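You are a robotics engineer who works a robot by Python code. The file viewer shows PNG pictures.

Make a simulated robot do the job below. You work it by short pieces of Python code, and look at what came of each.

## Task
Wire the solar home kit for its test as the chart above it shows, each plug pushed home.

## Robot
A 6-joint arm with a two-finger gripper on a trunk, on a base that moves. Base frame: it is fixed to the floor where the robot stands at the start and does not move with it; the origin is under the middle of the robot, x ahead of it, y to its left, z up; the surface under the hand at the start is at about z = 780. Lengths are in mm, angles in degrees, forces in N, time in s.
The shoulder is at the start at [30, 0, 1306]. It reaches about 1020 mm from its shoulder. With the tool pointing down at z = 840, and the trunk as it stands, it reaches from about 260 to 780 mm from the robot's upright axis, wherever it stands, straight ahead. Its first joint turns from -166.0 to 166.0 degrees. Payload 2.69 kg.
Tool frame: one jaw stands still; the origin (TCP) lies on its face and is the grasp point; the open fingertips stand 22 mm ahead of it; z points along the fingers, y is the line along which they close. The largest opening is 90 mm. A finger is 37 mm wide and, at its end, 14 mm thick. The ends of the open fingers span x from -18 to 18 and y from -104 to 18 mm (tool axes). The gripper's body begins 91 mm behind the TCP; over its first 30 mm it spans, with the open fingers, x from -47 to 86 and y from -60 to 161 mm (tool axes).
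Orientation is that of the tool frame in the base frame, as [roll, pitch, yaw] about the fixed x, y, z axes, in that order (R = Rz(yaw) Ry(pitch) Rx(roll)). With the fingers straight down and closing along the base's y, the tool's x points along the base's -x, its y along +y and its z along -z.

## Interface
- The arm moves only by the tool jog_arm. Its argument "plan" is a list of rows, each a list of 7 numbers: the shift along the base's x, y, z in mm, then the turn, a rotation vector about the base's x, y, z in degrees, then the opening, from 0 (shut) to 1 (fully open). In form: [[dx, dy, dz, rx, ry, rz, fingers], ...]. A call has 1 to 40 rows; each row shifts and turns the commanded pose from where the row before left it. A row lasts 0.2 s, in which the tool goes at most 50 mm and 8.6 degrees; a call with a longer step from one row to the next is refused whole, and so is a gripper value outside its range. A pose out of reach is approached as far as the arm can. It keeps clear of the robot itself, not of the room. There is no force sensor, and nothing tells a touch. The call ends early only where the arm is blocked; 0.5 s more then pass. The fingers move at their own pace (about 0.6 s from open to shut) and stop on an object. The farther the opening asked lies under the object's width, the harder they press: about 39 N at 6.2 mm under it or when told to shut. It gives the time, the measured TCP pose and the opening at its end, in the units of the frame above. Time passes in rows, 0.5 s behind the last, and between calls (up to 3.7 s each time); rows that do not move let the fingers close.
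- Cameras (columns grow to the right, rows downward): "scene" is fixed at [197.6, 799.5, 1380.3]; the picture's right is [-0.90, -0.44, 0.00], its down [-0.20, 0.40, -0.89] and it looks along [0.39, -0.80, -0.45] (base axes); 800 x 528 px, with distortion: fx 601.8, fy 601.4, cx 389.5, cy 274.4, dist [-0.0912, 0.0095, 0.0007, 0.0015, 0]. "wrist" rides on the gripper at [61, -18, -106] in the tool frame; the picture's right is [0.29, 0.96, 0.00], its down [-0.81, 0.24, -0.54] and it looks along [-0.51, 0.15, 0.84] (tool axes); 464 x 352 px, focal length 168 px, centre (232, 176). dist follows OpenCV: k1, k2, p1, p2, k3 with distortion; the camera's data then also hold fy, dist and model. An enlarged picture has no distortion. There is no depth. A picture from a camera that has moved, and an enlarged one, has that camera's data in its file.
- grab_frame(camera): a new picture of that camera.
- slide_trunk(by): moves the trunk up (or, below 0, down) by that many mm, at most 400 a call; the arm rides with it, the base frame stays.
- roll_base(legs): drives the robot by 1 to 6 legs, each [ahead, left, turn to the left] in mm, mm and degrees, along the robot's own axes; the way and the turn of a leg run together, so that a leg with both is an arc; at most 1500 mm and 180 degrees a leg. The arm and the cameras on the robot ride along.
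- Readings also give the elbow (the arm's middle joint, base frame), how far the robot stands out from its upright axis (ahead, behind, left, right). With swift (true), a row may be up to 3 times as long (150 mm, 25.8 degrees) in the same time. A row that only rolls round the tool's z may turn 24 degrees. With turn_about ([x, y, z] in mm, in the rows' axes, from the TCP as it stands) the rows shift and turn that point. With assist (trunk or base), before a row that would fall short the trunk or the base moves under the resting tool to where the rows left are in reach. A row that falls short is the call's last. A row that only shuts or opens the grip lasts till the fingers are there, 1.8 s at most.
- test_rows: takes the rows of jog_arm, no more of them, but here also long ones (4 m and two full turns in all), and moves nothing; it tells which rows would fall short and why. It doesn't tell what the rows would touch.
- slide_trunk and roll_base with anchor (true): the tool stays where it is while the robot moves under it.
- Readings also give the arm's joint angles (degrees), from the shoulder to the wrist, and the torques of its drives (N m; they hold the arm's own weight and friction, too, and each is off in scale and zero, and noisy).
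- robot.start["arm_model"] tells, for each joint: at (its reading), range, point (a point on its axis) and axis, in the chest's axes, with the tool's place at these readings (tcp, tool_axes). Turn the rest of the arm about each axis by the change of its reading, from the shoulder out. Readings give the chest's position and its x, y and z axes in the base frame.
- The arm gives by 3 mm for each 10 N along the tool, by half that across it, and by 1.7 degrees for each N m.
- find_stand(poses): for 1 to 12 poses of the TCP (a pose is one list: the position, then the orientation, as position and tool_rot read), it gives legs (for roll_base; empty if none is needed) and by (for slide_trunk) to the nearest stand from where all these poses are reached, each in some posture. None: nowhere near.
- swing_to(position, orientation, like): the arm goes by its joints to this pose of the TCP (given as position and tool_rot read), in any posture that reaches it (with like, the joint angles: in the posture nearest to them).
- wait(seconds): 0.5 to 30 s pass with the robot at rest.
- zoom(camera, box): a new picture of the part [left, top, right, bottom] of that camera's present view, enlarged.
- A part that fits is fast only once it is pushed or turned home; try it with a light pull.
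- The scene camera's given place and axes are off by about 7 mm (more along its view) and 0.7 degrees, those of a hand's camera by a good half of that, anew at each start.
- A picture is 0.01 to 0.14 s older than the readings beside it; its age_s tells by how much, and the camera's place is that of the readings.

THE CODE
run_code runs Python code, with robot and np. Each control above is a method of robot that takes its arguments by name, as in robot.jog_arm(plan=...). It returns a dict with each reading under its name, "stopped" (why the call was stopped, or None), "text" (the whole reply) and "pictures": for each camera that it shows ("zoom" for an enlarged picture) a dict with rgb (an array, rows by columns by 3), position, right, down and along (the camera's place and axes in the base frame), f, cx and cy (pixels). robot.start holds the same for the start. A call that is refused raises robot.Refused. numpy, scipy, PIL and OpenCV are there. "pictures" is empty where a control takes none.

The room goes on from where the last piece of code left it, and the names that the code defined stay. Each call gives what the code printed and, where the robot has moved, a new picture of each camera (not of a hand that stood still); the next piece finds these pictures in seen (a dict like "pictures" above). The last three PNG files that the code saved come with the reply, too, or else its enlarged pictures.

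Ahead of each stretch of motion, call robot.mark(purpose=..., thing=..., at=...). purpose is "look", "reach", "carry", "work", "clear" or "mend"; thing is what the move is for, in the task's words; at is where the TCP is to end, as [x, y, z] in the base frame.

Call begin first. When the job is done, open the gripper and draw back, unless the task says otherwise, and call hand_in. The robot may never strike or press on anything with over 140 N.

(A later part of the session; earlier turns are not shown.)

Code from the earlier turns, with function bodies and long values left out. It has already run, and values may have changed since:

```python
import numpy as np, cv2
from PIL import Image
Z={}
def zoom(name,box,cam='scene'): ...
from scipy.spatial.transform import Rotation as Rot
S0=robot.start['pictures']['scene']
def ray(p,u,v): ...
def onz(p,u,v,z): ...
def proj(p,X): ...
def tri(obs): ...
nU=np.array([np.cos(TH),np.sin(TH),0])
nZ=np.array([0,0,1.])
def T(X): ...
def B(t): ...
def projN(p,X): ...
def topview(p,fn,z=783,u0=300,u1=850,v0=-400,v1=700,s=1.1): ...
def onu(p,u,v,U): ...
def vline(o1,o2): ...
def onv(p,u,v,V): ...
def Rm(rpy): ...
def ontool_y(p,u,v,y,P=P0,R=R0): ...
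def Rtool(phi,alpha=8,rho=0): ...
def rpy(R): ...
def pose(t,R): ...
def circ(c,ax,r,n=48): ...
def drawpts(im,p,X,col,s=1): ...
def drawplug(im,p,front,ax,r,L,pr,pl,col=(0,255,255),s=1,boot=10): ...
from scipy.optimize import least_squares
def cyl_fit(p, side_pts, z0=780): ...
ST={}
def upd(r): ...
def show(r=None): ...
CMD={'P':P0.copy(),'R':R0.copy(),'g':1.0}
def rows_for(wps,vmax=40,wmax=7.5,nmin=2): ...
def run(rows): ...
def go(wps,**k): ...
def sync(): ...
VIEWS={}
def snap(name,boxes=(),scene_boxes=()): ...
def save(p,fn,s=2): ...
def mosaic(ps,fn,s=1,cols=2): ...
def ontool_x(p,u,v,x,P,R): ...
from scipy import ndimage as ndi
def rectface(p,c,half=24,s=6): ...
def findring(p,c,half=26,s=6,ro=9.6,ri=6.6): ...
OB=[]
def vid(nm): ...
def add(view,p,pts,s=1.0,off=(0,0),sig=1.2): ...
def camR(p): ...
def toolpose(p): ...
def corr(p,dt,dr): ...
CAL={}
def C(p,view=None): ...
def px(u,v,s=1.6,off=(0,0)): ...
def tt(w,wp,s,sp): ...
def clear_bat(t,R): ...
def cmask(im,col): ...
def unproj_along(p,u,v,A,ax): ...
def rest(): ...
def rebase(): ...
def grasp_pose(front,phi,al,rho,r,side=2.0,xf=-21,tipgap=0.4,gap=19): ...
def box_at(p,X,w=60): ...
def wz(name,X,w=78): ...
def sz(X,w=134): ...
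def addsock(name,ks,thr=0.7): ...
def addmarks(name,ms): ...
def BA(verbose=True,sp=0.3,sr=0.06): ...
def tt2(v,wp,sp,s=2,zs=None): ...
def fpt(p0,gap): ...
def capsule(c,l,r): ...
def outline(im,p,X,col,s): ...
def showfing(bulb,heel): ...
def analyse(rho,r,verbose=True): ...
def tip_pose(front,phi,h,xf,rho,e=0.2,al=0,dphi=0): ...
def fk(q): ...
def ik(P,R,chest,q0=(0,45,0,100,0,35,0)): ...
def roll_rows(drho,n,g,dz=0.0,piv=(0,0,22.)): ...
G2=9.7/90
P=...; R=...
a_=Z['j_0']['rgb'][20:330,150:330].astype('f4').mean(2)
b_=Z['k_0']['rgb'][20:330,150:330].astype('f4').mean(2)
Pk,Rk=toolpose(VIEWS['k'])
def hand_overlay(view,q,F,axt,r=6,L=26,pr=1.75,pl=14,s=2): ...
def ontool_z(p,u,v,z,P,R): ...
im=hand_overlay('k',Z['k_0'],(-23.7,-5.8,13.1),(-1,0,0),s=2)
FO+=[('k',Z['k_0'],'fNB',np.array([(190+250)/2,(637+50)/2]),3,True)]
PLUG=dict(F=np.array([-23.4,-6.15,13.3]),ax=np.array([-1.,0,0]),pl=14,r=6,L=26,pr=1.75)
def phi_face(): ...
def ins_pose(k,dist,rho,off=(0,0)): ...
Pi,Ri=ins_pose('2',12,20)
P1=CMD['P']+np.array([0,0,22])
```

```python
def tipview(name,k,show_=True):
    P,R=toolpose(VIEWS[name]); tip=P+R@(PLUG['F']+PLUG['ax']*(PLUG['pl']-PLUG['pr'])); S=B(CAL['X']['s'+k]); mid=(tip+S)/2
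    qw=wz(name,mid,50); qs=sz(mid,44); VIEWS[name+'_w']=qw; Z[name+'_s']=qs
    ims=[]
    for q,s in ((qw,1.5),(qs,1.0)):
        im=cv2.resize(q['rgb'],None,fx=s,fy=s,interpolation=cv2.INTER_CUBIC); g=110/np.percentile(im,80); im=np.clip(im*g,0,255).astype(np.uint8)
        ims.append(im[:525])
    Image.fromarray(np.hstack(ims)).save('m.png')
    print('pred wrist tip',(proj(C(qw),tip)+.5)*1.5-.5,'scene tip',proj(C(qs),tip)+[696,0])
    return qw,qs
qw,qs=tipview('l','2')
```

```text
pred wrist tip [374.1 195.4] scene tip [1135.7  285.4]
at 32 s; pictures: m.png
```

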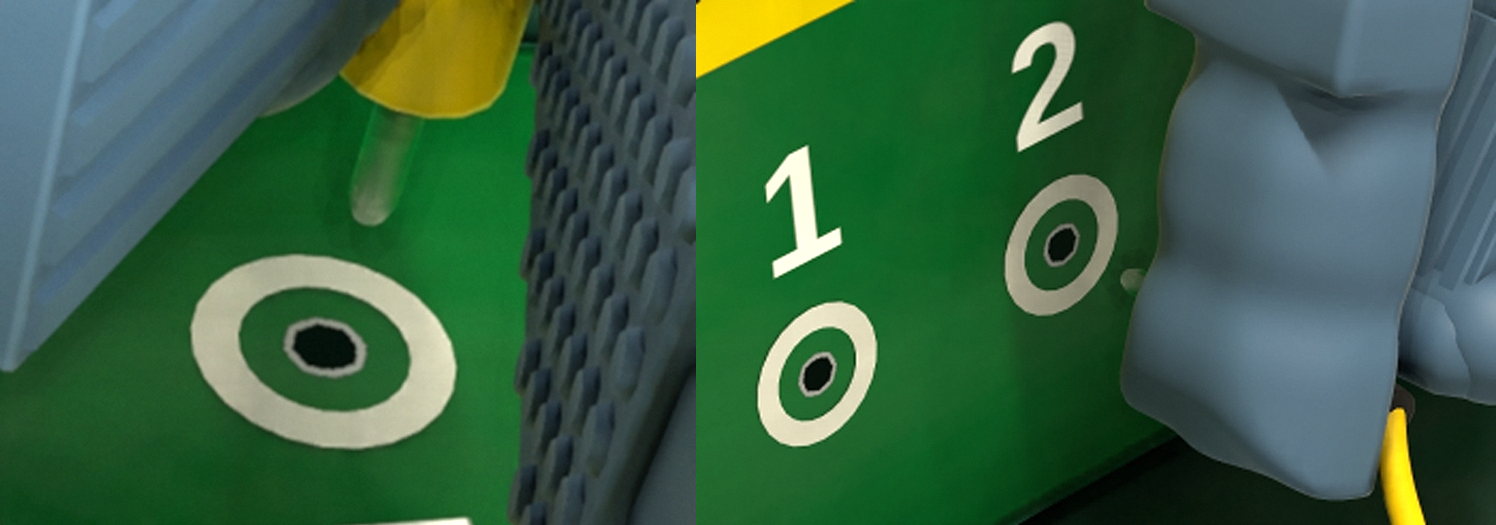

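```python
def offset(name,k,wtip,stip,addobs=True):
    qw,qs=VIEWS[name+'_w'],Z[name+'_s']; S=CAL['X']['s'+k]
    uw,cw,scw,_=findring(C(qw),S,half=16); us,cs,scs,_=findring(C(qs),S,half=16)
    Xs,r1=tri([(C(qw),*uw),(C(qs),*us)]); w=px(*wtip,1.5)
    # put the wrist camera so that its ray meets the socket
    pw=dict(C(qw)); o,d=ray(pw,*uw); Sb=B(S); sh=(Sb-o)-d*((Sb-o)@d); pw['position']=pw['position']+sh
    ps=dict(C(qs)); o,d=ray(ps,*us); ps['position']=ps['position']+(Sb-o)-d*((Sb-o)@d)
    P,R=toolpose(VIEWS[name]); n=B(np.array([np.cos(np.radians(phi_face())),np.sin(np.radians(phi_face())),0])); l=np.cross(nZ,n)
    rel=lambda X:np.round([(X-Sb)@n,(X-Sb)@l,X[2]-Sb[2]],2)
    print('ring scores',round(scw,2),round(scs,2),'cam shift',np.round(T(sh),2).tolist())
    Xm=P+sh+R@ontool_z(C(qw),*w,(PLUG['F']+PLUG['ax']*(PLUG['pl']-PLUG['pr']))[2],P,R); print('tip centre - socket, by model depth',rel(Xm).tolist())
    out=rel(Xm)
    if stip is not None:
        Xt,r2=tri([(pw,*w),(ps,stip[0]-696,stip[1])]); out=rel(Xt); print('tip centre - socket, triangulated',out.tolist(),np.round(r2,2),'in tool',np.round(R.T@(Xt-P-sh),2).tolist())
    if addobs and scw>0.75: OB.append((name,qw,'s'+k,np.array(uw),0.8))
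    print('pin direction (yaw, pitch)',np.round(np.degrees([np.arcsin((R@PLUG['ax'])@l),np.arcsin((R@PLUG['ax'])[2])]),2))
    return out
off=offset('l','2',(373,204),(1133,281))
```

```text
ring scores 0.88 0.91 cam shift [-0.34, 1.51, 0.37]
tip centre - socket, by model depth [-12.55, 0.8, -0.95]
tip centre - socket, triangulated [-13.68, 0.21, 0.18] [0.1 0.1] in tool [-35.26, -6.23, 12.04]
pin direction (yaw, pitch) [ 0.1 -0.5]
at 32 s; pictures: none, as the robot has not moved
```

```python
def axes_face():
    n=B(np.array([np.cos(np.radians(phi_face())),np.sin(np.radians(phi_face())),0])); return n,np.cross(nZ,n)
def adv_rows(d,n_,rot=(0,0,0),g=0):
    """shift the pin's tip by d=(in, left, up), turning by rot (about in, left, up) round the tip"""
    n,l=axes_face(); D=d[0]*n+d[1]*l+d[2]*nZ; rv=rot[0]*n+rot[1]*l+rot[2]*nZ
    arm=CMD['R']@(PLUG['F']+PLUG['ax']*PLUG['pl']); D=D+arm-Rot.from_rotvec(np.radians(rv)).as_matrix()@arm
    return [[float(x) for x in list(D/n_)+list(rv/n_)+[g]] for i in range(n_)]
robot.mark(purpose='work',thing='push yellow plug into socket 2',at=[float(x) for x in CMD['P']+26*axes_face()[0]])
run(adv_rows((10.5,-0.2,-0.15),3,rot=(0,-0.4,0))); rest()
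snap('m'); qw,qs=tipview('m','2')
```

```text
stop None | t 32.7 | T [684.18, 226.52, 832.7] rot [160.1, 0.2, 165.3] gap 7.5 | q [9.2, 40.1, 0.0, 84.8, 24.4, 55.2, -8.8] | tq [1.01, -28.03, 0.79, -9.01, 0.45, 0.05, -0.09] | chest [54.7, 71.1, 957.0]
   meas-cmd (table) [-0.92, 0.46, -1.63] rot [-0.1, 0.2, 0.14]
   rest [684.26, 226.32, 833.57] rest-cmd [-0.83, 0.26, -0.75] rot [0.04, 0.27, 0.09]
pred wrist tip [360.3 237.1] scene tip [1111.3  277.1]
at 33 s; pictures: scene, wrist, m.png
```

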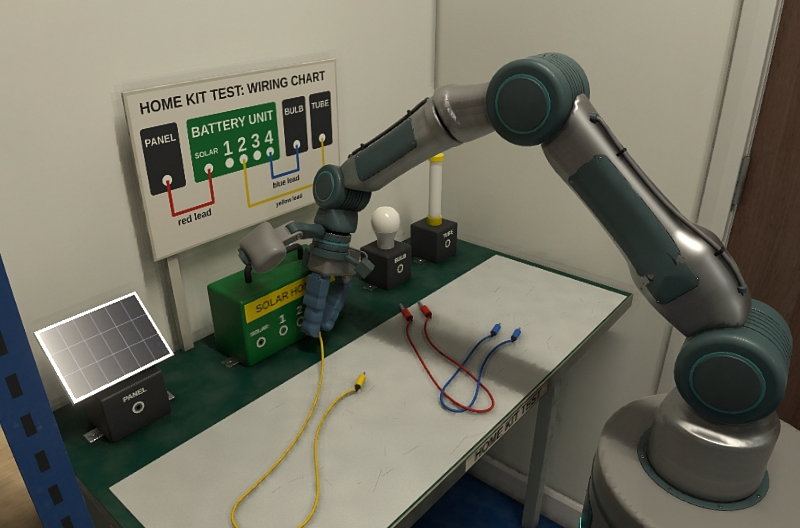

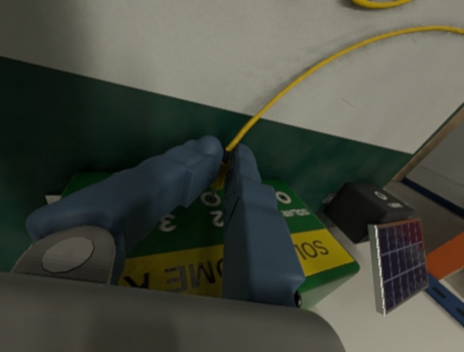

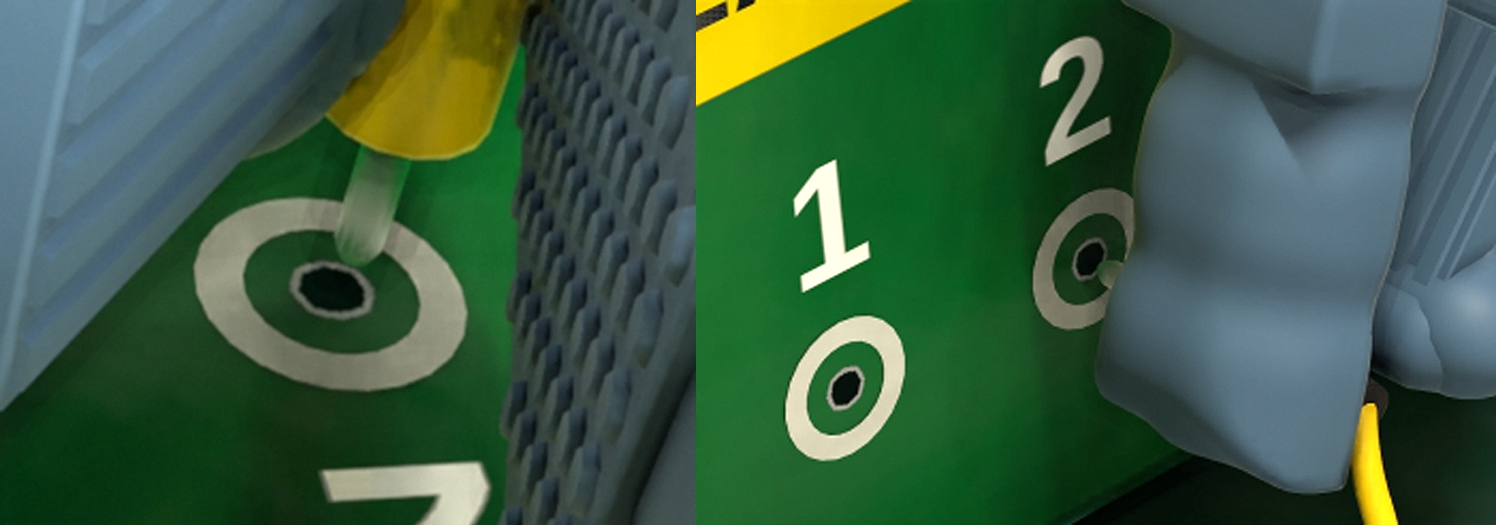

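```python
def offset(name,k,wtip,stip,addobs=True,uw=None):
    qw,qs=VIEWS[name+'_w'],Z[name+'_s']; S=CAL['X']['s'+k]; Sb=B(S)
    uw_,cw,scw,_=findring(C(qw),S,half=16)
    uw=uw_ if uw is None else px(*uw,1.5)
    so=[o for o in OB if o[0]=='scene' and o[2]=='s'+k][0]; w=px(*wtip,1.5)
    pw=dict(C(qw)); o,d=ray(pw,*uw); sh=(Sb-o)-d*((Sb-o)@d); pw['position']=pw['position']+sh
    ps=dict(C(qs)); o,d=ray(C(so[1]),*so[3]); ps['position']=ps['position']+(Sb-o)-d*((Sb-o)@d)
    P,R=toolpose(VIEWS[name]); n,l=axes_face()
    rel=lambda X:np.round([(X-Sb)@n,(X-Sb)@l,X[2]-Sb[2]],2)
    print('ring',np.round((np.array(uw)+.5)*1.5-.5,1).tolist(),round(scw,2),'cam shift',np.round(T(sh),2).tolist())
    Xm=P+sh+R@ontool_z(C(qw),*w,(PLUG['F']+PLUG['ax']*(PLUG['pl']-PLUG['pr']))[2],P,R); print('tip centre - socket, by model depth',rel(Xm).tolist())
    out=rel(Xm)
    if stip is not None:
        Xt,r2=tri([(pw,*w),(ps,stip[0]-696,stip[1])]); out=rel(Xt); print('tip centre - socket, triangulated',out.tolist(),np.round(r2,2),'in tool',np.round(R.T@(Xt-P-sh),2).tolist())
    if addobs and scw>0.75: OB.append((name,qw,'s'+k,np.array(uw),0.8))
    print('pin direction (yaw, pitch)',np.round(np.degrees([np.arcsin((R@PLUG['ax'])@l),np.arcsin((R@PLUG['ax'])[2])]),2))
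    return out
off=offset('m','2',(360.5,243),(1110,273))
```

```text
ring [332.5, 289.3] 0.86 cam shift [-0.04, 1.03, 0.45]
tip centre - socket, by model depth [-3.7, 1.27, -0.59]
tip centre - socket, triangulated [-4.6, 0.82, 0.14] [0.2 0.2] in tool [-35.25, -6.19, 12.46]
pin direction (yaw, pitch) [0.1 0.1]
at 33 s; pictures: none, as the robot has not moved
```

```python
run(adv_rows((1.8,-0.85,-0.1),1)+adv_rows((15.7,0,0),5)); rest()
snap('n'); 
def seatview(name,k):
    S=B(CAL['X']['s'+k]); n,l=axes_face(); qw=wz(name,S-12*n,66); qs=sz(S-20*n,60); VIEWS[name+'_w']=qw; Z[name+'_s']=qs; ims=[]
    for q,s in ((qw,1.5),(qs,1.0)):
        im=cv2.resize(q['rgb'],None,fx=s,fy=s,interpolation=cv2.INTER_CUBIC); g=min(110/np.percentile(im,80),3); im=np.clip(im*g,0,255).astype(np.uint8); ims.append(im[:525])
    Image.fromarray(np.hstack(ims)).save('m.png')
    P,R=toolpose(VIEWS[name]); F=P+R@PLUG['F']; print('model front - socket',np.round([(F-S)@n,(F-S)@l,F[2]-S[2]],2).tolist())
seatview('n','2')
```

```text
stop None | t 34.1 | T [696.94, 225.48, 834.0] rot [160.1, -0.1, 165.4] gap 7.1 | q [9.4, 42.3, 0.0, 81.0, 23.8, 57.3, -8.1] | tq [2.68, -28.64, 0.86, -13.34, 0.34, -2.9, 0.07] | chest [52.0, 71.5, 957.1]
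   meas-cmd (table) [-5.64, 0.37, -0.23] rot [-0.1, 0.5, 0.24]
   rest [697.21, 224.22, 833.9] rest-cmd [-5.37, -0.89, -0.33] rot [0.02, 0.42, 0.33]
model front - socket [-3.47, -1.83, -0.85]
at 34 s; pictures: scene, wrist, m.png
```

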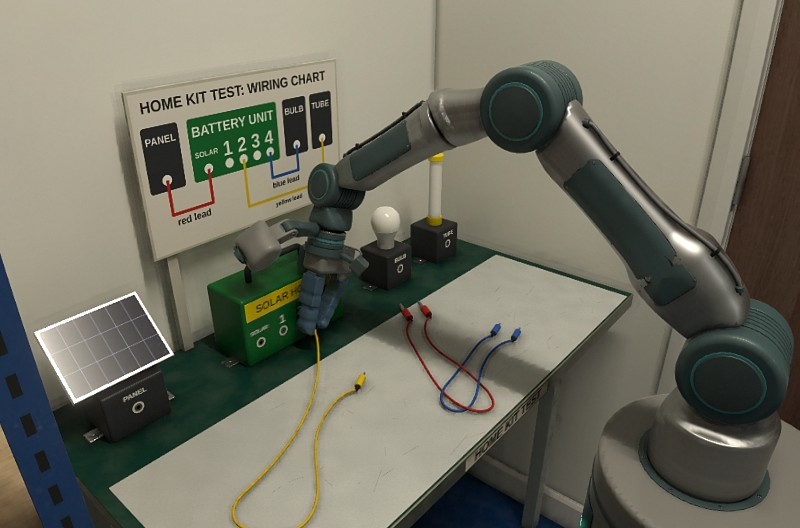

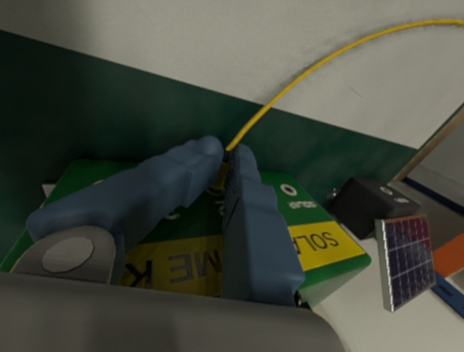

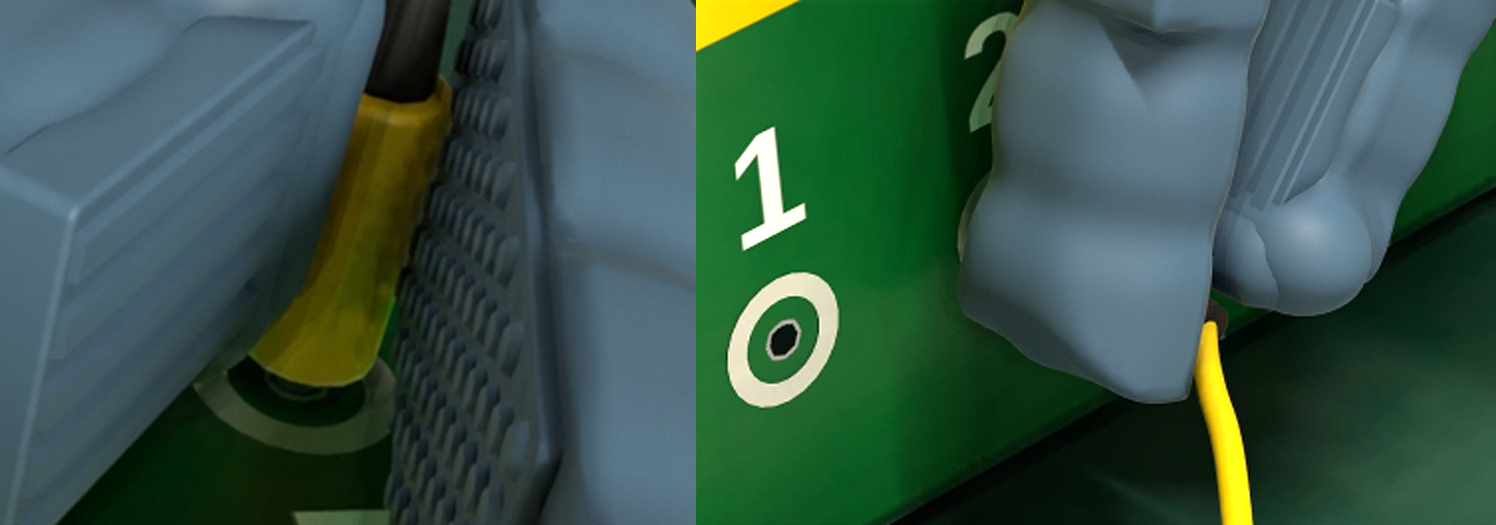

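```python
def fit_front(q,name,col,F0=None,r=None,zfix=None):
    """fit the front rim of the held plug (x,y in tool at fixed z) from the colour edge"""
    P,R=toolpose(VIEWS[name]); p=C(q); F=np.array(PLUG['F'] if F0 is None else F0,float); r=r or PLUG['r']-0.25
    m=ndi.gaussian_filter(cmask(q['rgb'],col).clip(0,1.2)*(q['rgb'].astype(float).max(2)),1.0)
    ang=np.radians(np.linspace(-55,55,23))
    for it in range(3):
        ds=[]; 
        for a in ang:
            xs=np.linspace(-4,4,81); X=F+r*np.array([0,np.sin(a),-np.cos(a)])+xs[:,None]*np.array([-1,0,0]); u,v=projN(p,P+X@R.T)
            s=ndi.map_coordinates(m,[v,u],order=1); g=-np.gradient(s); ds.append(xs[g.argmax()])
        ds=np.array(ds); A=np.stack([np.ones_like(ang),np.tan(ang)],1); w=np.abs(ds-np.median(ds))<1.0
        c=np.linalg.lstsq(A[w],ds[w],rcond=None)[0]; F[0]-=c[0]
    return np.round(F,2),round(float(np.std(ds[w]-A[w]@c)),2)
for nm,q in (('k',VIEWS['k_0']),('l',VIEWS['l_w']),('m',VIEWS['m_w']),('n',VIEWS['n_w'])): print(nm,fit_front(q,nm,'y'))
im=hand_overlay('n',VIEWS['n_w'],PLUG['F'],PLUG['ax'],s=2)
p=C(VIEWS['n_w']); n,l=axes_face()
for rr in (9.6,6.4,3.0): drawpts(im,p,circ(B(CAL['X']['s2']),n,rr),(255,0,0),2)
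Image.fromarray(im).save('m.png')
```

```text
k (array([-23.6,  -6.2,  13.3]), 0.09)
l (array([-23.9,  -6.2,  13.3]), 0.07)
m (array([-23.9,  -6.2,  13.3]), 0.06)
n (array([-23.9,  -6.2,  13.3]), 0.12)
at 34 s; pictures: m.png
```

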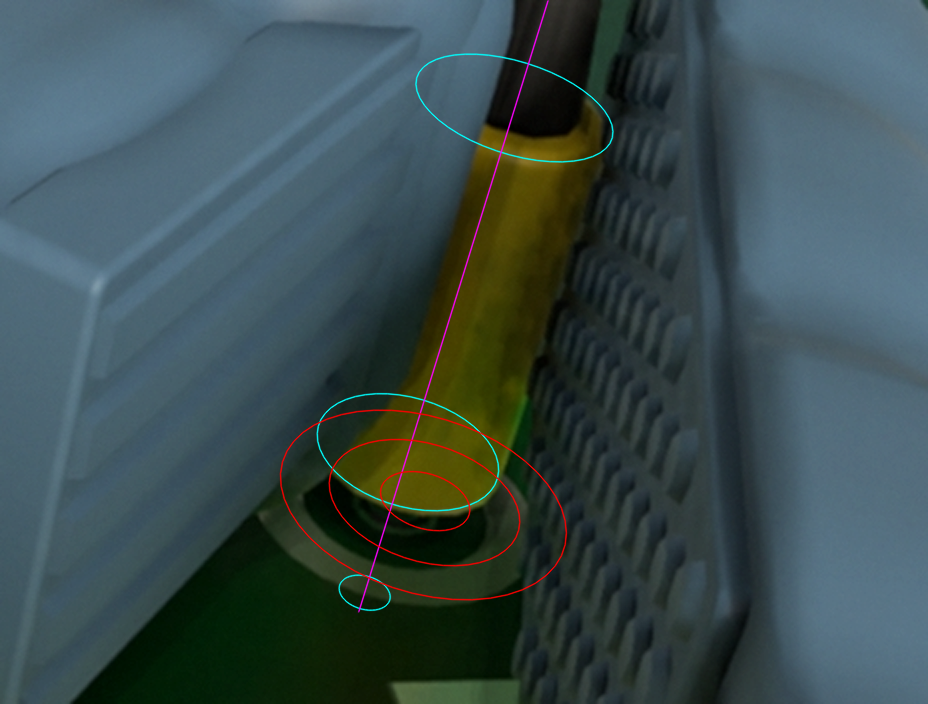

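```python
run(adv_rows((5,0,0),3)); rest()
snap('o'); seatview('o','2'); print(fit_front(VIEWS['o_w'],'o','y'))
```

```text
stop None | t 35.0 | T [700.17, 225.8, 832.8] rot [160.1, 0.2, 164.8] gap 7.1 | q [9.4, 42.7, 0.0, 80.2, 23.8, 57.2, -7.5] | tq [2.54, -30.43, 0.94, -16.09, 0.95, -4.25, -0.24] | chest [51.7, 70.2, 958.3]
   meas-cmd (table) [-7.42, 0.72, -1.43] rot [-0.1, 0.2, -0.36]
   rest [701.88, 225.05, 834.09] rest-cmd [-5.7, -0.03, -0.14] rot [0.05, 0.09, -0.29]
model front - socket [1.27, -1.22, -0.52]
(array([-23.7,  -6.2,  13.3]), 0.1)
at 35 s; pictures: scene, wrist, m.png
```

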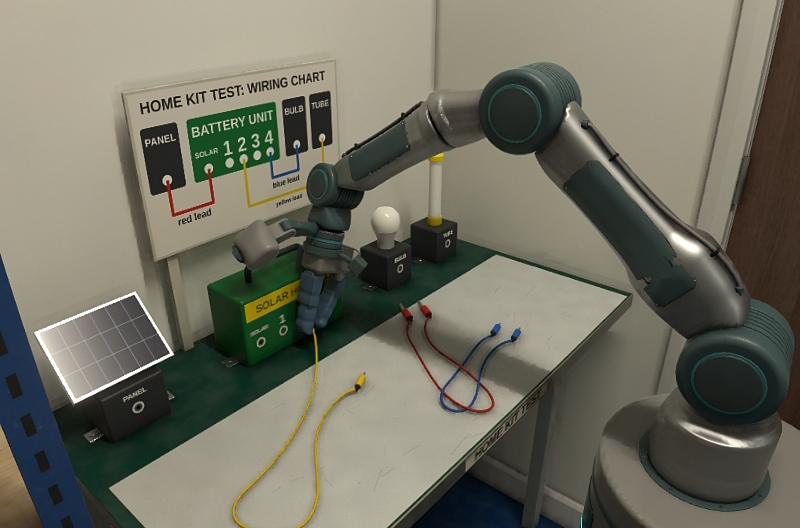

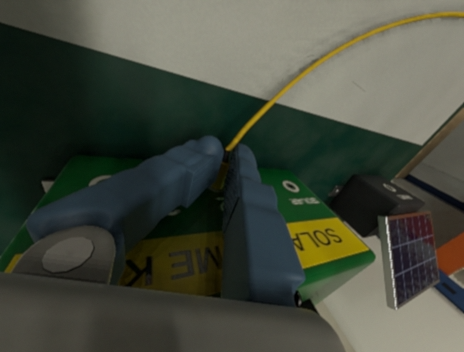

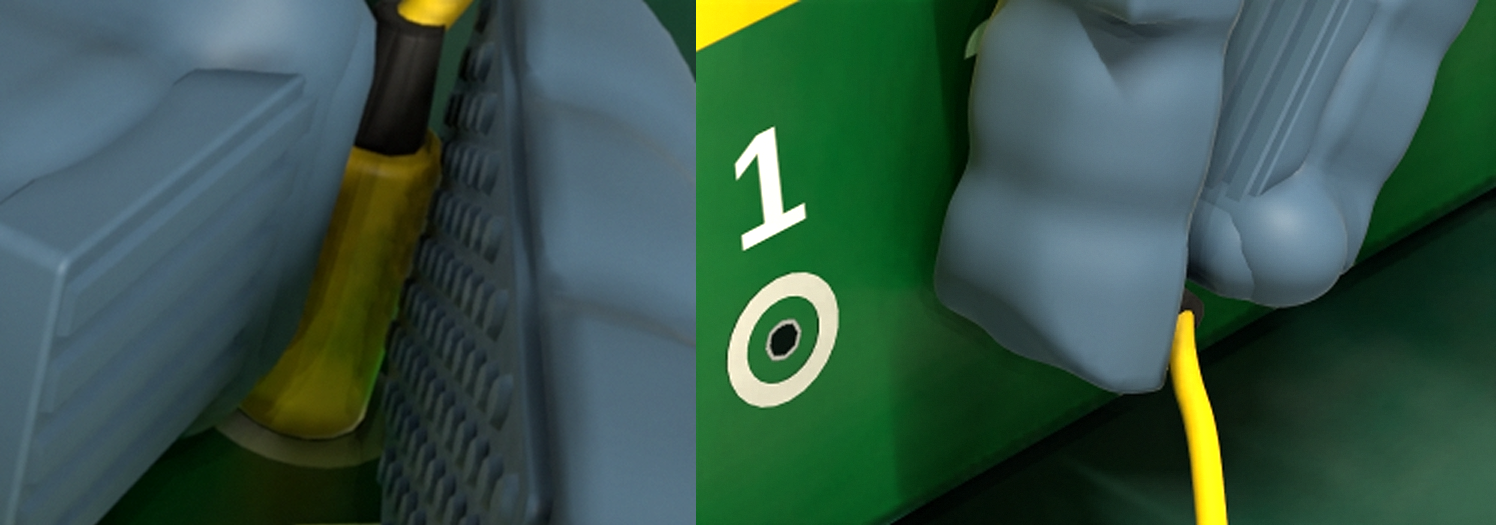

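```python
robot.mark(purpose='work',thing='light pull on yellow plug in socket 2',at=[float(x) for x in ST['Pr']])
run(adv_rows((-8.0,0,0),3)); rest()
snap('p'); seatview('p','2'); print(fit_front(VIEWS['p_w'],'p','y'))
```

```text
stop None | t 35.8 | T [700.22, 225.61, 833.2] rot [160.0, 0.4, 165.1] gap 7.1 | q [9.4, 42.1, 0.0, 81.0, 23.9, 56.7, -8.0] | tq [0.0, -29.15, 0.8, -7.8, 0.23, 1.07, -0.03] | chest [54.6, 71.3, 956.0]
   meas-cmd (table) [0.63, 0.48, -1.03] rot [0.0, 0.0, -0.06]
   rest [701.31, 226.09, 834.25] rest-cmd [1.72, 0.96, 0.02] rot [0.1, -0.11, -0.09]
model front - socket [0.74, -0.09, -0.28]
(array([-23.5,  -6.2,  13.3]), 0.1)
at 36 s; pictures: scene, wrist, m.png
```

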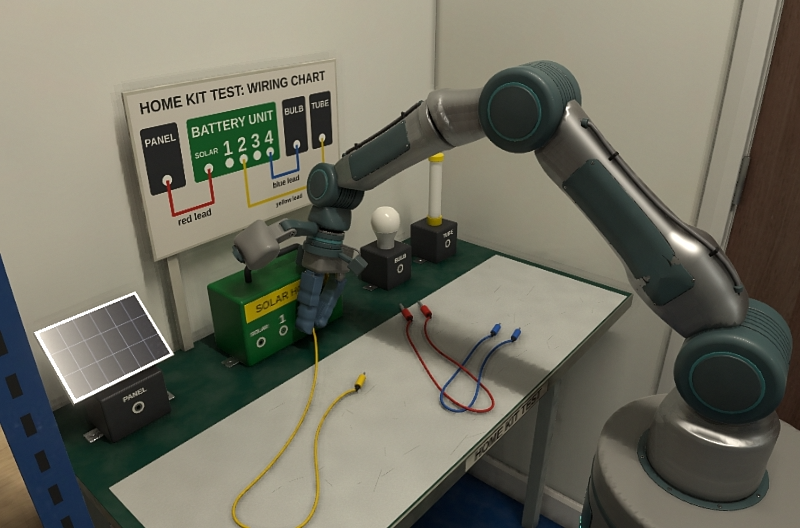

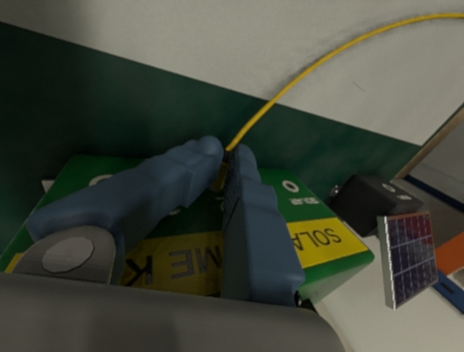

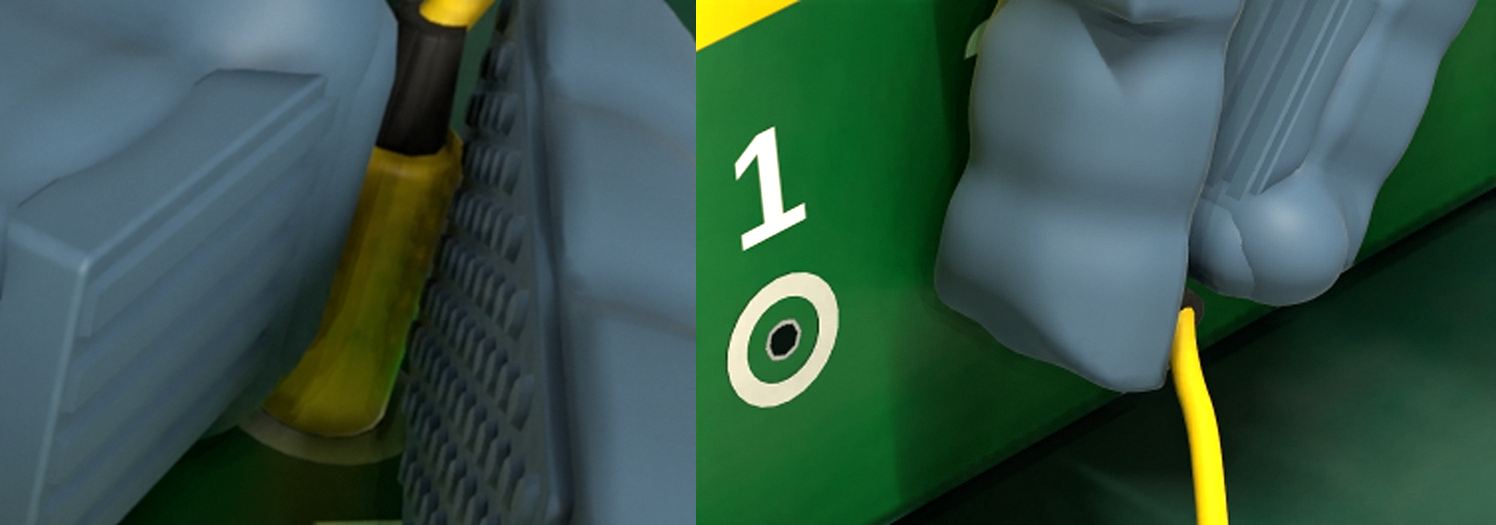

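```python
from scipy.optimize import minimize
DIM={'y':dict(r=6,L=26,pr=1.7,pl=14,boot=10,br=3.9),'b':dict(r=6,L=26,pr=1.7,pl=14,boot=10,br=3.9),'r':dict(r=7.5,L=30,pr=3,pl=28,boot=10,br=4.2)}
def sil(p,F,ax,D,shape,roi=(0,0)):
    def hull(X):
        a,b=projN(p,X); return cv2.convexHull((np.stack([a-roi[0],b-roi[1]],-1)*16).round().astype(np.int32))
    m=np.zeros(shape,np.uint8); r,L=D['r'],D['L']
    cv2.fillConvexPoly(m,hull(np.vstack([circ(F,ax,r-.6),circ(F-.6*ax,ax,r),circ(F-(L-.6)*ax,ax,r),circ(F-L*ax,ax,r-.6)])),255,cv2.LINE_AA,4)
    if (F-p['position'])@ax>0: cv2.fillConvexPoly(m,hull(np.vstack([circ(F-L*ax,ax,D['br']),circ(F-(L+D['boot'])*ax,ax,2.4)])),0,cv2.LINE_AA,4)
    return m/255.
def fitplug(q,col,guess,free=(),fn='o.png'):
    """guess: (u, v, phi) of the body's front centre; plug lies on the mat"""
    p=C(q); D=dict(DIM[col]); keys=list(free)
    def par(x):
        d=dict(D); d.update(zip(keys,x[3:])); a=np.radians(x[2]); return B(np.array([x[0],x[1],CAL['zmat']+d['r']])),B(np.array([np.cos(a),np.sin(a),0])),d
    x=np.r_[guess,[D[k] for k in keys]]; M=np.clip((cmask(q['rgb'],col)-0.35)/0.3,0,1)
    for blur in (8,1.5):
        F,ax,d=par(x); m0=sil(p,F,ax,d,M.shape); ys,xs=np.nonzero(m0); pad=int(0.6*(xs.max()-xs.min()))
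        x0,x1,y0,y1=max(xs.min()-pad,0),xs.max()+pad,max(ys.min()-pad,0),ys.max()+pad; Mc=ndi.gaussian_filter(M[y0:y1,x0:x1],blur)
        def f(x): F,ax,d=par(x); return ((ndi.gaussian_filter(sil(p,F,ax,d,Mc.shape,(x0,y0)),blur)-Mc)**2).sum()
        sim=np.vstack([x,x+np.diag(np.r_[[2,2,5] if blur>2 else [.5,.5,2],[.4]*len(keys)])])
        x=minimize(f,x,method='Nelder-Mead',options=dict(initial_simplex=sim,xatol=0.02,fatol=0.05,maxfev=500)).x
    F,ax,d=par(x); im=np.clip(q['rgb']*1.3,0,255).astype(np.uint8); drawplug(im,p,F,ax,d['r'],d['L'],d['pr'],d['pl'])
    print('plug',np.round(x,2).tolist()); return x,im
BA(sp=0.8,sr=0.08)
q=sz(B(np.array([550,255,786.])),50); xYB,im=fitplug(q,'y',(556,243,-62)); Image.fromarray(im).save('o.png')
xr,im=fitplug(Z['red'],'r',(642,16,-31.5),free=('r','L')); Image.fromarray(im).save('o2.png')
```

```text
cost 17.3 n 70
scene [-4.85, -5.12, 3.6, -0.31, -0.08, 0.43] [2.1, 1.53, 2.57, 0.07, 0.11, 0.08]
wrist [0.85, -1.21, -5.77, -0.4, 0.54, 0.25] [0.6, 0.71, 0.94, 0.08, 0.08, 0.11]
zmat,u,k,zs [779.59, 724.41, 6.93, 819.81] [0.89, 0.6, 2.16, 0.87]
  a [-0.41, 0.29, -0.57, -0.06, -0.0, -0.0]
  b [0.01, 0.21, 0.79, -0.02, -0.03, -0.0]
  c [-0.06, -0.05, -0.18, 0.01, 0.03, 0.04]
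  h [-0.22, -0.32, 0.21, 0.02, -0.01, 0.0]
  k [-0.16, 0.12, 0.0, 0.01, -0.01, -0.02]
  l [0.6, -0.05, 0.08, 0.0, 0.02, -0.0]
  m [0.14, 0.18, -0.01, -0.0, 0.0, -0.0]
  w0 [0.35, -0.18, 0.07, 0.02, 0.02, -0.01]
  s1 [724.86, 264.25, 819.82] [0.63, 0.64, 0.87]
  s2 [724.58, 224.24, 819.8] [0.6, 0.6, 0.87]
  s3 [724.29, 184.24, 819.8] [0.6, 0.58, 0.87]
  s4 [724.01, 144.18, 819.8] [0.61, 0.57, 0.88]
  sB [722.73, -56.03, 819.81] [0.78, 0.69, 0.88]
  sP [726.84, 544.48, 819.83] [0.99, 1.09, 0.88]
  sS [725.21, 314.28, 819.82] [0.66, 0.69, 0.87]
  sT [721.51, -226.07, 819.84] [1.04, 0.89, 0.88]
{'fFB': [-17.44, 0.82, 23.24], 'fFT': [-14.85, 0.73, -44.73], 'fNB': [14.85, 0.64, 21.15], 'fNT': [15.69, 0.47, -45.35]}
big []
plug [557.63, 241.7, -64.56]
plug [637.15, 33.33, -31.99, 7.22, 27.82]
at 36 s; pictures: o.png, o2.png
```

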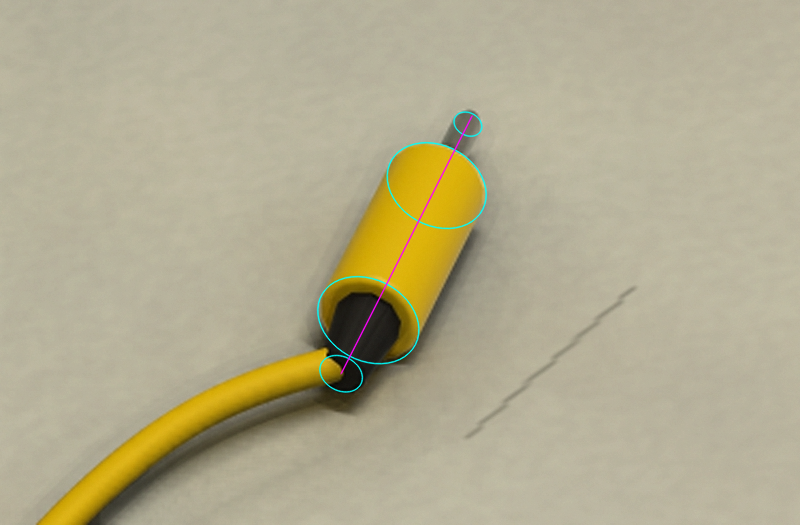

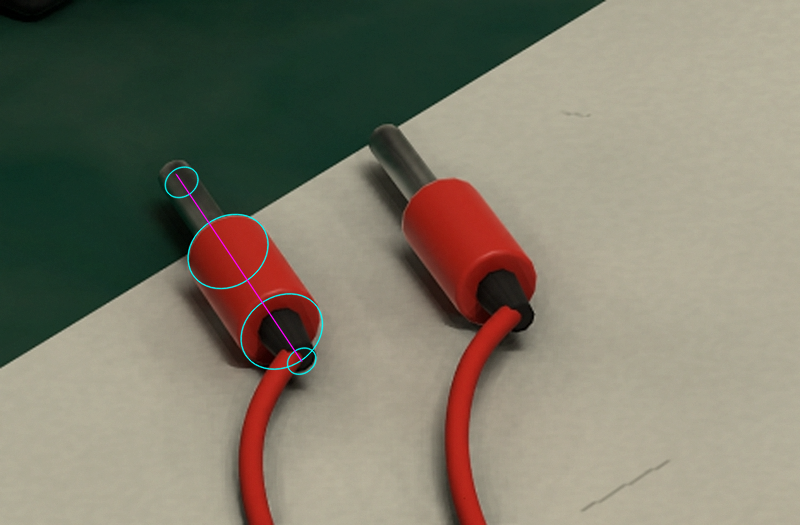

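```python
DIM['r'].update(r=7.2,L=28,pl=30)
n,l=axes_face(); G=14.5/90
robot.mark(purpose='clear',thing='yellow plug in socket 2',at=[float(x) for x in CMD['P']+CMD['R']@np.array([6,3,-32])])
def release_rows(relax,g):
    R=CMD['R']; rows=adv_rows((relax,0,0),1,g=0)+[[0,0,0,0,0,0,g]]
    for d in ((0.5,1.5,-4),(2,1.5,-12),(5,0,-18)): rows.append([float(x) for x in R@np.array(d)]+[0,0,0,g])
    return rows
run(release_rows(1.3,G))
Pg,Rg=tip_pose(xYB[:2],xYB[2],12.8,-23,17,e=0.1)
robot.mark(purpose='reach',thing='yellow lead, plug for TUBE',at=[float(x) for x in Pg])
rows=rows_for([(Pg+np.array([0,0,50])+25*nU,Rtool(-50,0,17),G),(Pg+np.array([0,0,13]),Rg,G)],vmax=28,wmax=7.5)
print(robot.test_rows(plan=rows)['text']); run(rows); rest()
snap('q',scene_boxes=[[320,345,420,411],[280,300,340,340]])
def prelook(name,x,col,h=None):
    a=np.radians(x[2]); ax=B(np.array([np.cos(a),np.sin(a),0])); D=DIM[col]; F=B(np.array([x[0],x[1],CAL['zmat']+D['r']])); P,R=toolpose(VIEWS[name])
    qw=wz(name,F-12*ax,84); qs=sz(F-12*ax+np.array([0,0,12]),90); VIEWS[name+'_w']=qw; Z[name+'_s']=qs; ims=[]
    for q,s in ((qw,1.5),(qs,1.0)):
        p=C(q); im=cv2.resize(q['rgb'],None,fx=s,fy=s,interpolation=cv2.INTER_CUBIC); im=np.clip(im*1.3,0,255).astype(np.uint8); drawplug(im,p,F,ax,D['r'],D['L'],D['pr'],D['pl'],s=s)
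        for k in ('fNB','fNT'): drawpts(im,p,circ(P+R@CAL['F'][k],p['along'],0.6),(255,0,0),s)
        ims.append(im[:525])
    Image.fromarray(np.hstack(ims)).save('m.png')
save(Z['q_1'],'s0.png',1); prelook('q',xYB,'y')
```

```text
stop None | t 37.4 | T [691.52, 217.68, 867.5] rot [160.0, 0.4, 165.1] gap 14.1 | q [10.2, 38.9, 0.0, 81.6, 23.3, 59.4, -7.4] | tq [0.32, -28.29, 0.8, -9.71, 0.29, 0.17, -0.01] | chest [53.7, 69.4, 956.9]
   meas-cmd (table) [-1.58, 1.32, 0.35] rot [0.0, 0.0, -0.06]
every row is in reach
stop None | t 40.1 | T [551.8, 267.89, 812.5] rot [162.8, -0.3, 101.1] gap 14.1 | q [-4.5, 22.7, 0.0, 120.3, 6.6, 19.9, 77.5] | tq [1.41, -19.78, 0.73, -8.07, -0.07, -0.4, -0.04] | chest [51.8, 71.3, 957.1]
   meas-cmd (table) [-1.7, 2.69, -1.23] rot [0.36, -0.05, 0.16]
   rest [551.4, 266.33, 812.13] rest-cmd [-2.1, 1.13, -1.6] rot [0.31, -0.07, 0.07]
at 40 s; pictures: scene, wrist, s0.png, m.png
```

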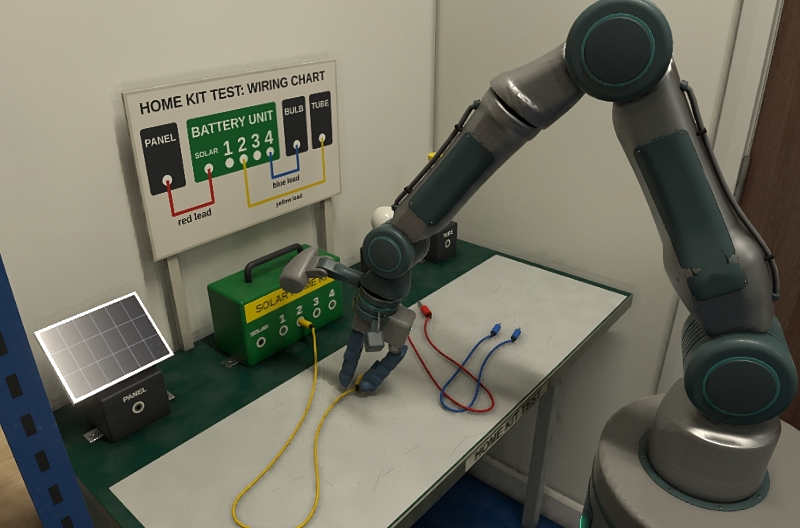

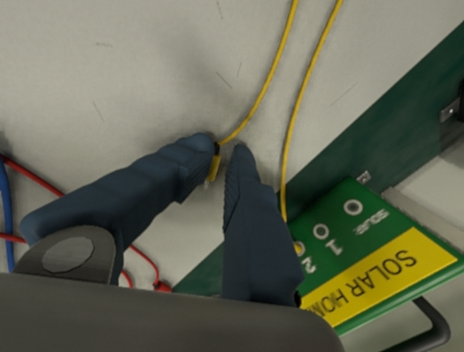

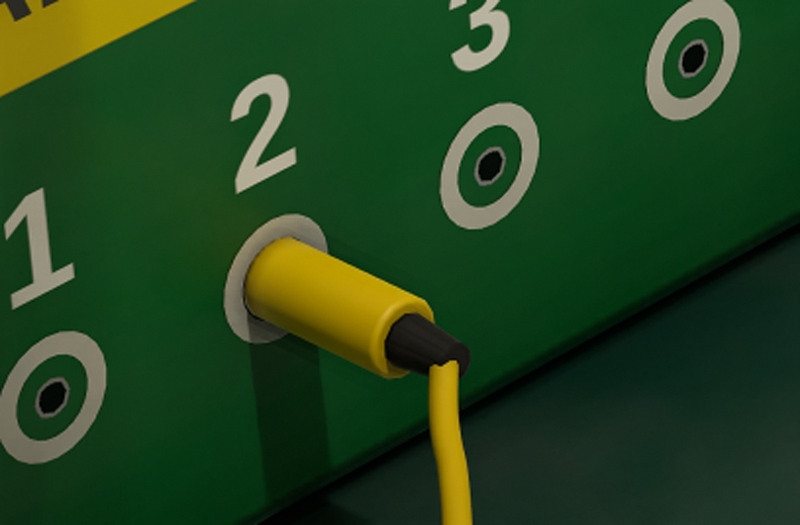

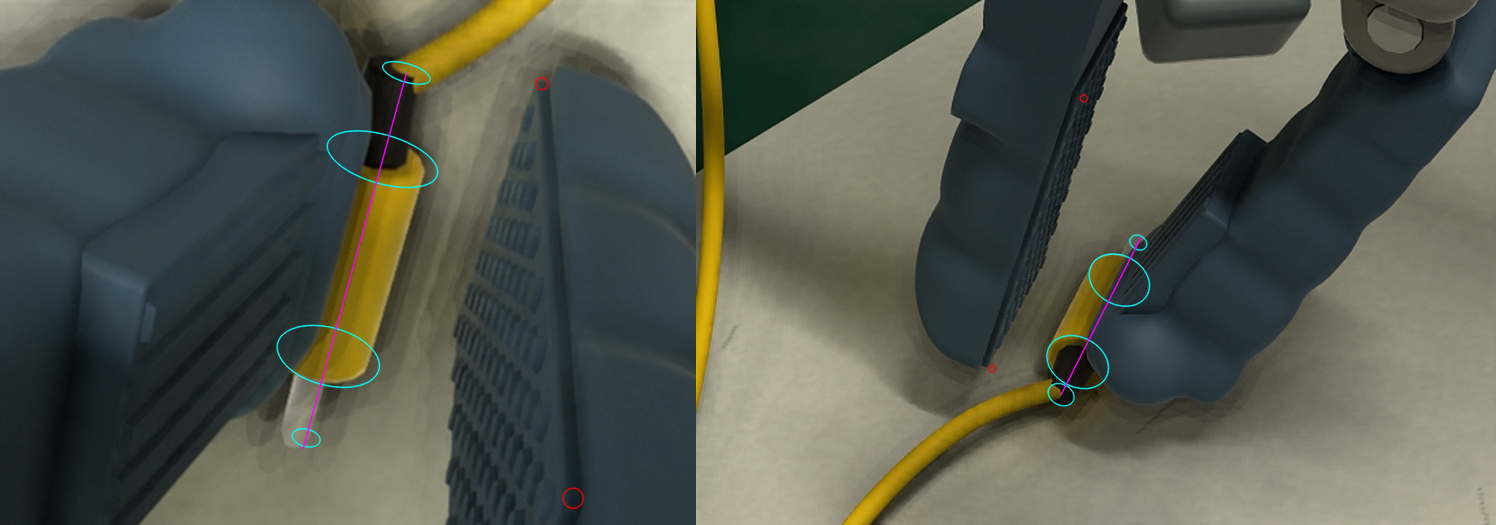

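```python
def locate(name,wobs,sobs,prior=1.2):
    """wobs: [(X base, (u,v) in the mosaic)], sobs: [(tool point, (u,v) in the mosaic)]"""
    P,R=toolpose(VIEWS[name]); qw,qs=C(VIEWS[name+'_w']),C(Z[name+'_s'])
    def f(d):
        out=list(d/prior)
        for X,uv in wobs: out+=list((proj(qw,X-d)-np.array(px(*uv,1.5)))/1.5)
        for t,uv in sobs: out+=list((proj(qs,P+d+R@np.array(t))-np.array([uv[0]-696,uv[1]]))/1.5)
        return out
    s=least_squares(f,np.zeros(3)); print('shift',np.round(T(s.x),2).tolist(),'res',np.round(s.fun[3:],1)); return P+s.x,R
def plugpts(x,col):
    a=np.radians(x[2]); ax=B(np.array([np.cos(a),np.sin(a),0])); D=DIM[col]; F=B(np.array([x[0],x[1],CAL['zmat']+D['r']])); return F+ax*(D['pl']-D['pr']),F-ax*(D['L']+D['boot'])
tp,bt=plugpts(xYB,'y')
P,R=locate('q',[(tp,(293,437)),(bt,(393,68))],[(CAL['F']['fNB'],(986,364)),(CAL['F']['fNT'],(1077,95))])
CMD['P'],CMD['R']=P.copy(),R.copy()
print('to go',T(Pg-P))
Pg=Pg+np.array([0,0,0.2])
go([(Pg+np.array([0,0,7]),Rg,G),(Pg,Rg,G)],vmax=6,nmin=3); P,R=rest()
snap('r'); prelook('r',xYB,'y')
```

```text
shift [1.09, 0.58, 0.5] res [ 0.8 -1.1  0.2  0.4 -0.6  0.7 -0.4 -0.2]
to go [  1.   -1.7 -11.9]
stop None | t 41.6 | T [552.48, 264.45, 802.1] rot [163.4, -0.1, 101.1] gap 14.1 | q [-4.3, 24.0, 0.0, 120.1, 6.4, 19.3, 77.3] | tq [1.05, -20.41, 0.55, -7.34, 0.0, -0.62, -0.06] | chest [51.8, 71.3, 957.1]
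   meas-cmd (table) [-1.01, -0.75, 1.17] rot [-0.08, 0.4, 0.16]
   rest [553.15, 265.22, 801.77] rest-cmd [-0.35, 0.01, 0.84] rot [-0.02, 0.3, 0.14]
at 42 s; pictures: scene, wrist, m.png
```

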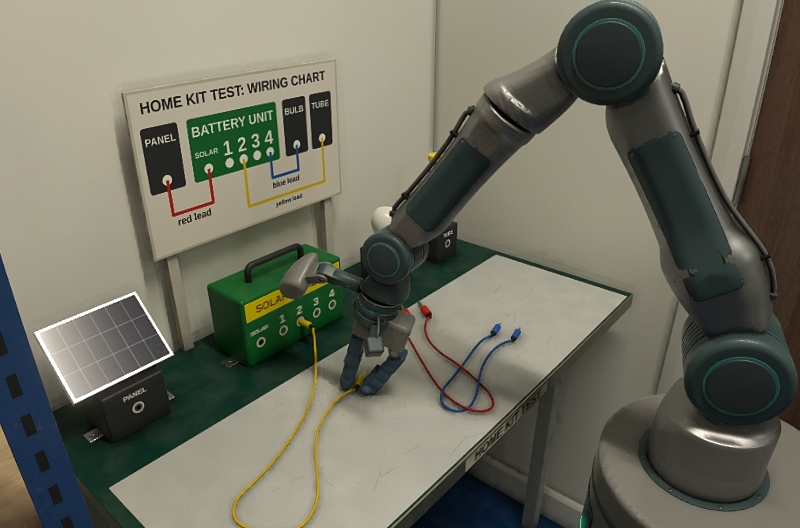

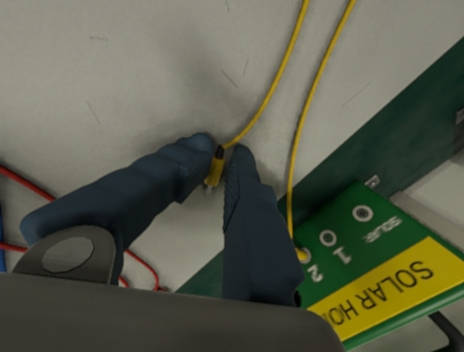

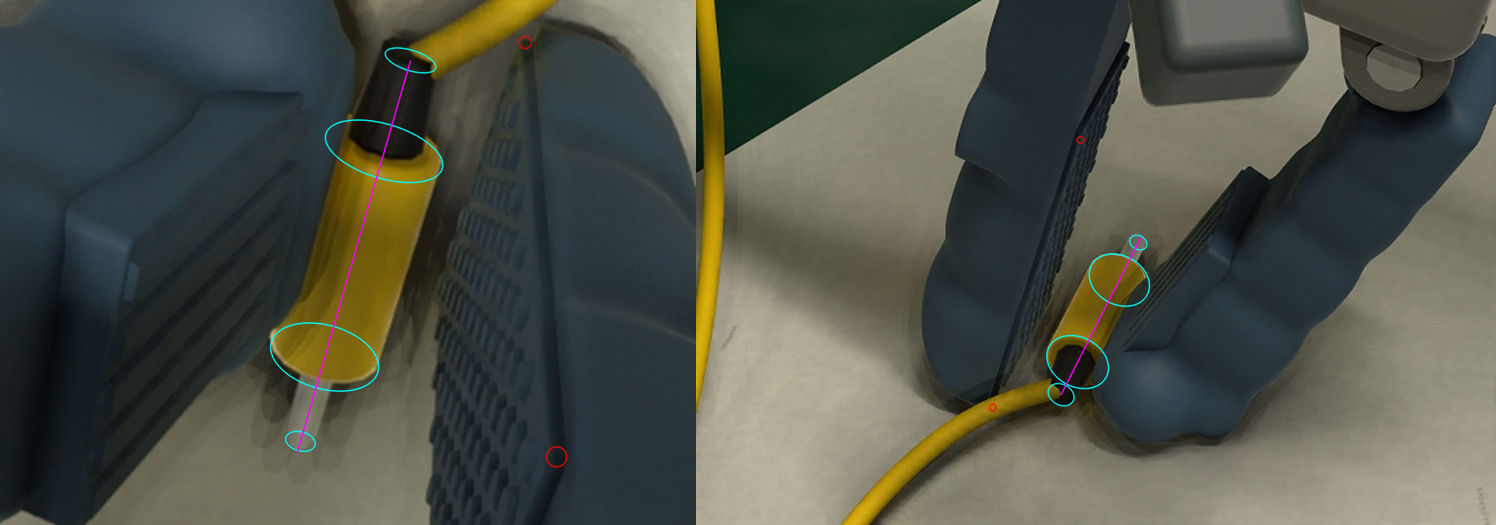

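```python
run([[0,0,-0.6,0,0,0,G2]]+roll_rows(7,2,G2,-0.8)+[[0,0,-0.3,0,0,0,G2],[0,0,0,0,0,0,0]]); P,R=rest()
print('tip',T(P+R@np.array([0,0,22.])))
snap('s',boxes=[[175,130,265,198]],scene_boxes=[[320,345,420,411]])
print(fit_front(VIEWS['s_0'],'s','y'))
save(VIEWS['s_0'],'m.png',2); save(Z['s_0'],'s0.png',1)
```

```text
stop None | t 43.9 | T [550.76, 264.32, 800.1] rot [156.0, 0.0, 101.1] gap 7.1 | q [-3.9, 22.6, 0.0, 125.8, 21.2, 8.2, 62.3] | tq [1.08, -17.58, 1.15, -6.01, -0.16, -0.41, -0.21] | chest [51.5, 71.4, 957.1]
   meas-cmd (table) [-0.46, 0.19, 1.81] rot [0.0, -0.0, 0.16]
   rest [550.62, 265.04, 799.61] rest-cmd [-0.61, 0.92, 1.32] rot [-0.02, -0.02, 0.24]
tip [558.7 268.9 779.5]
(array([-22.8,  -6.2,  13.3]), 0.11)
at 44 s; pictures: scene, wrist, m.png, s0.png
```

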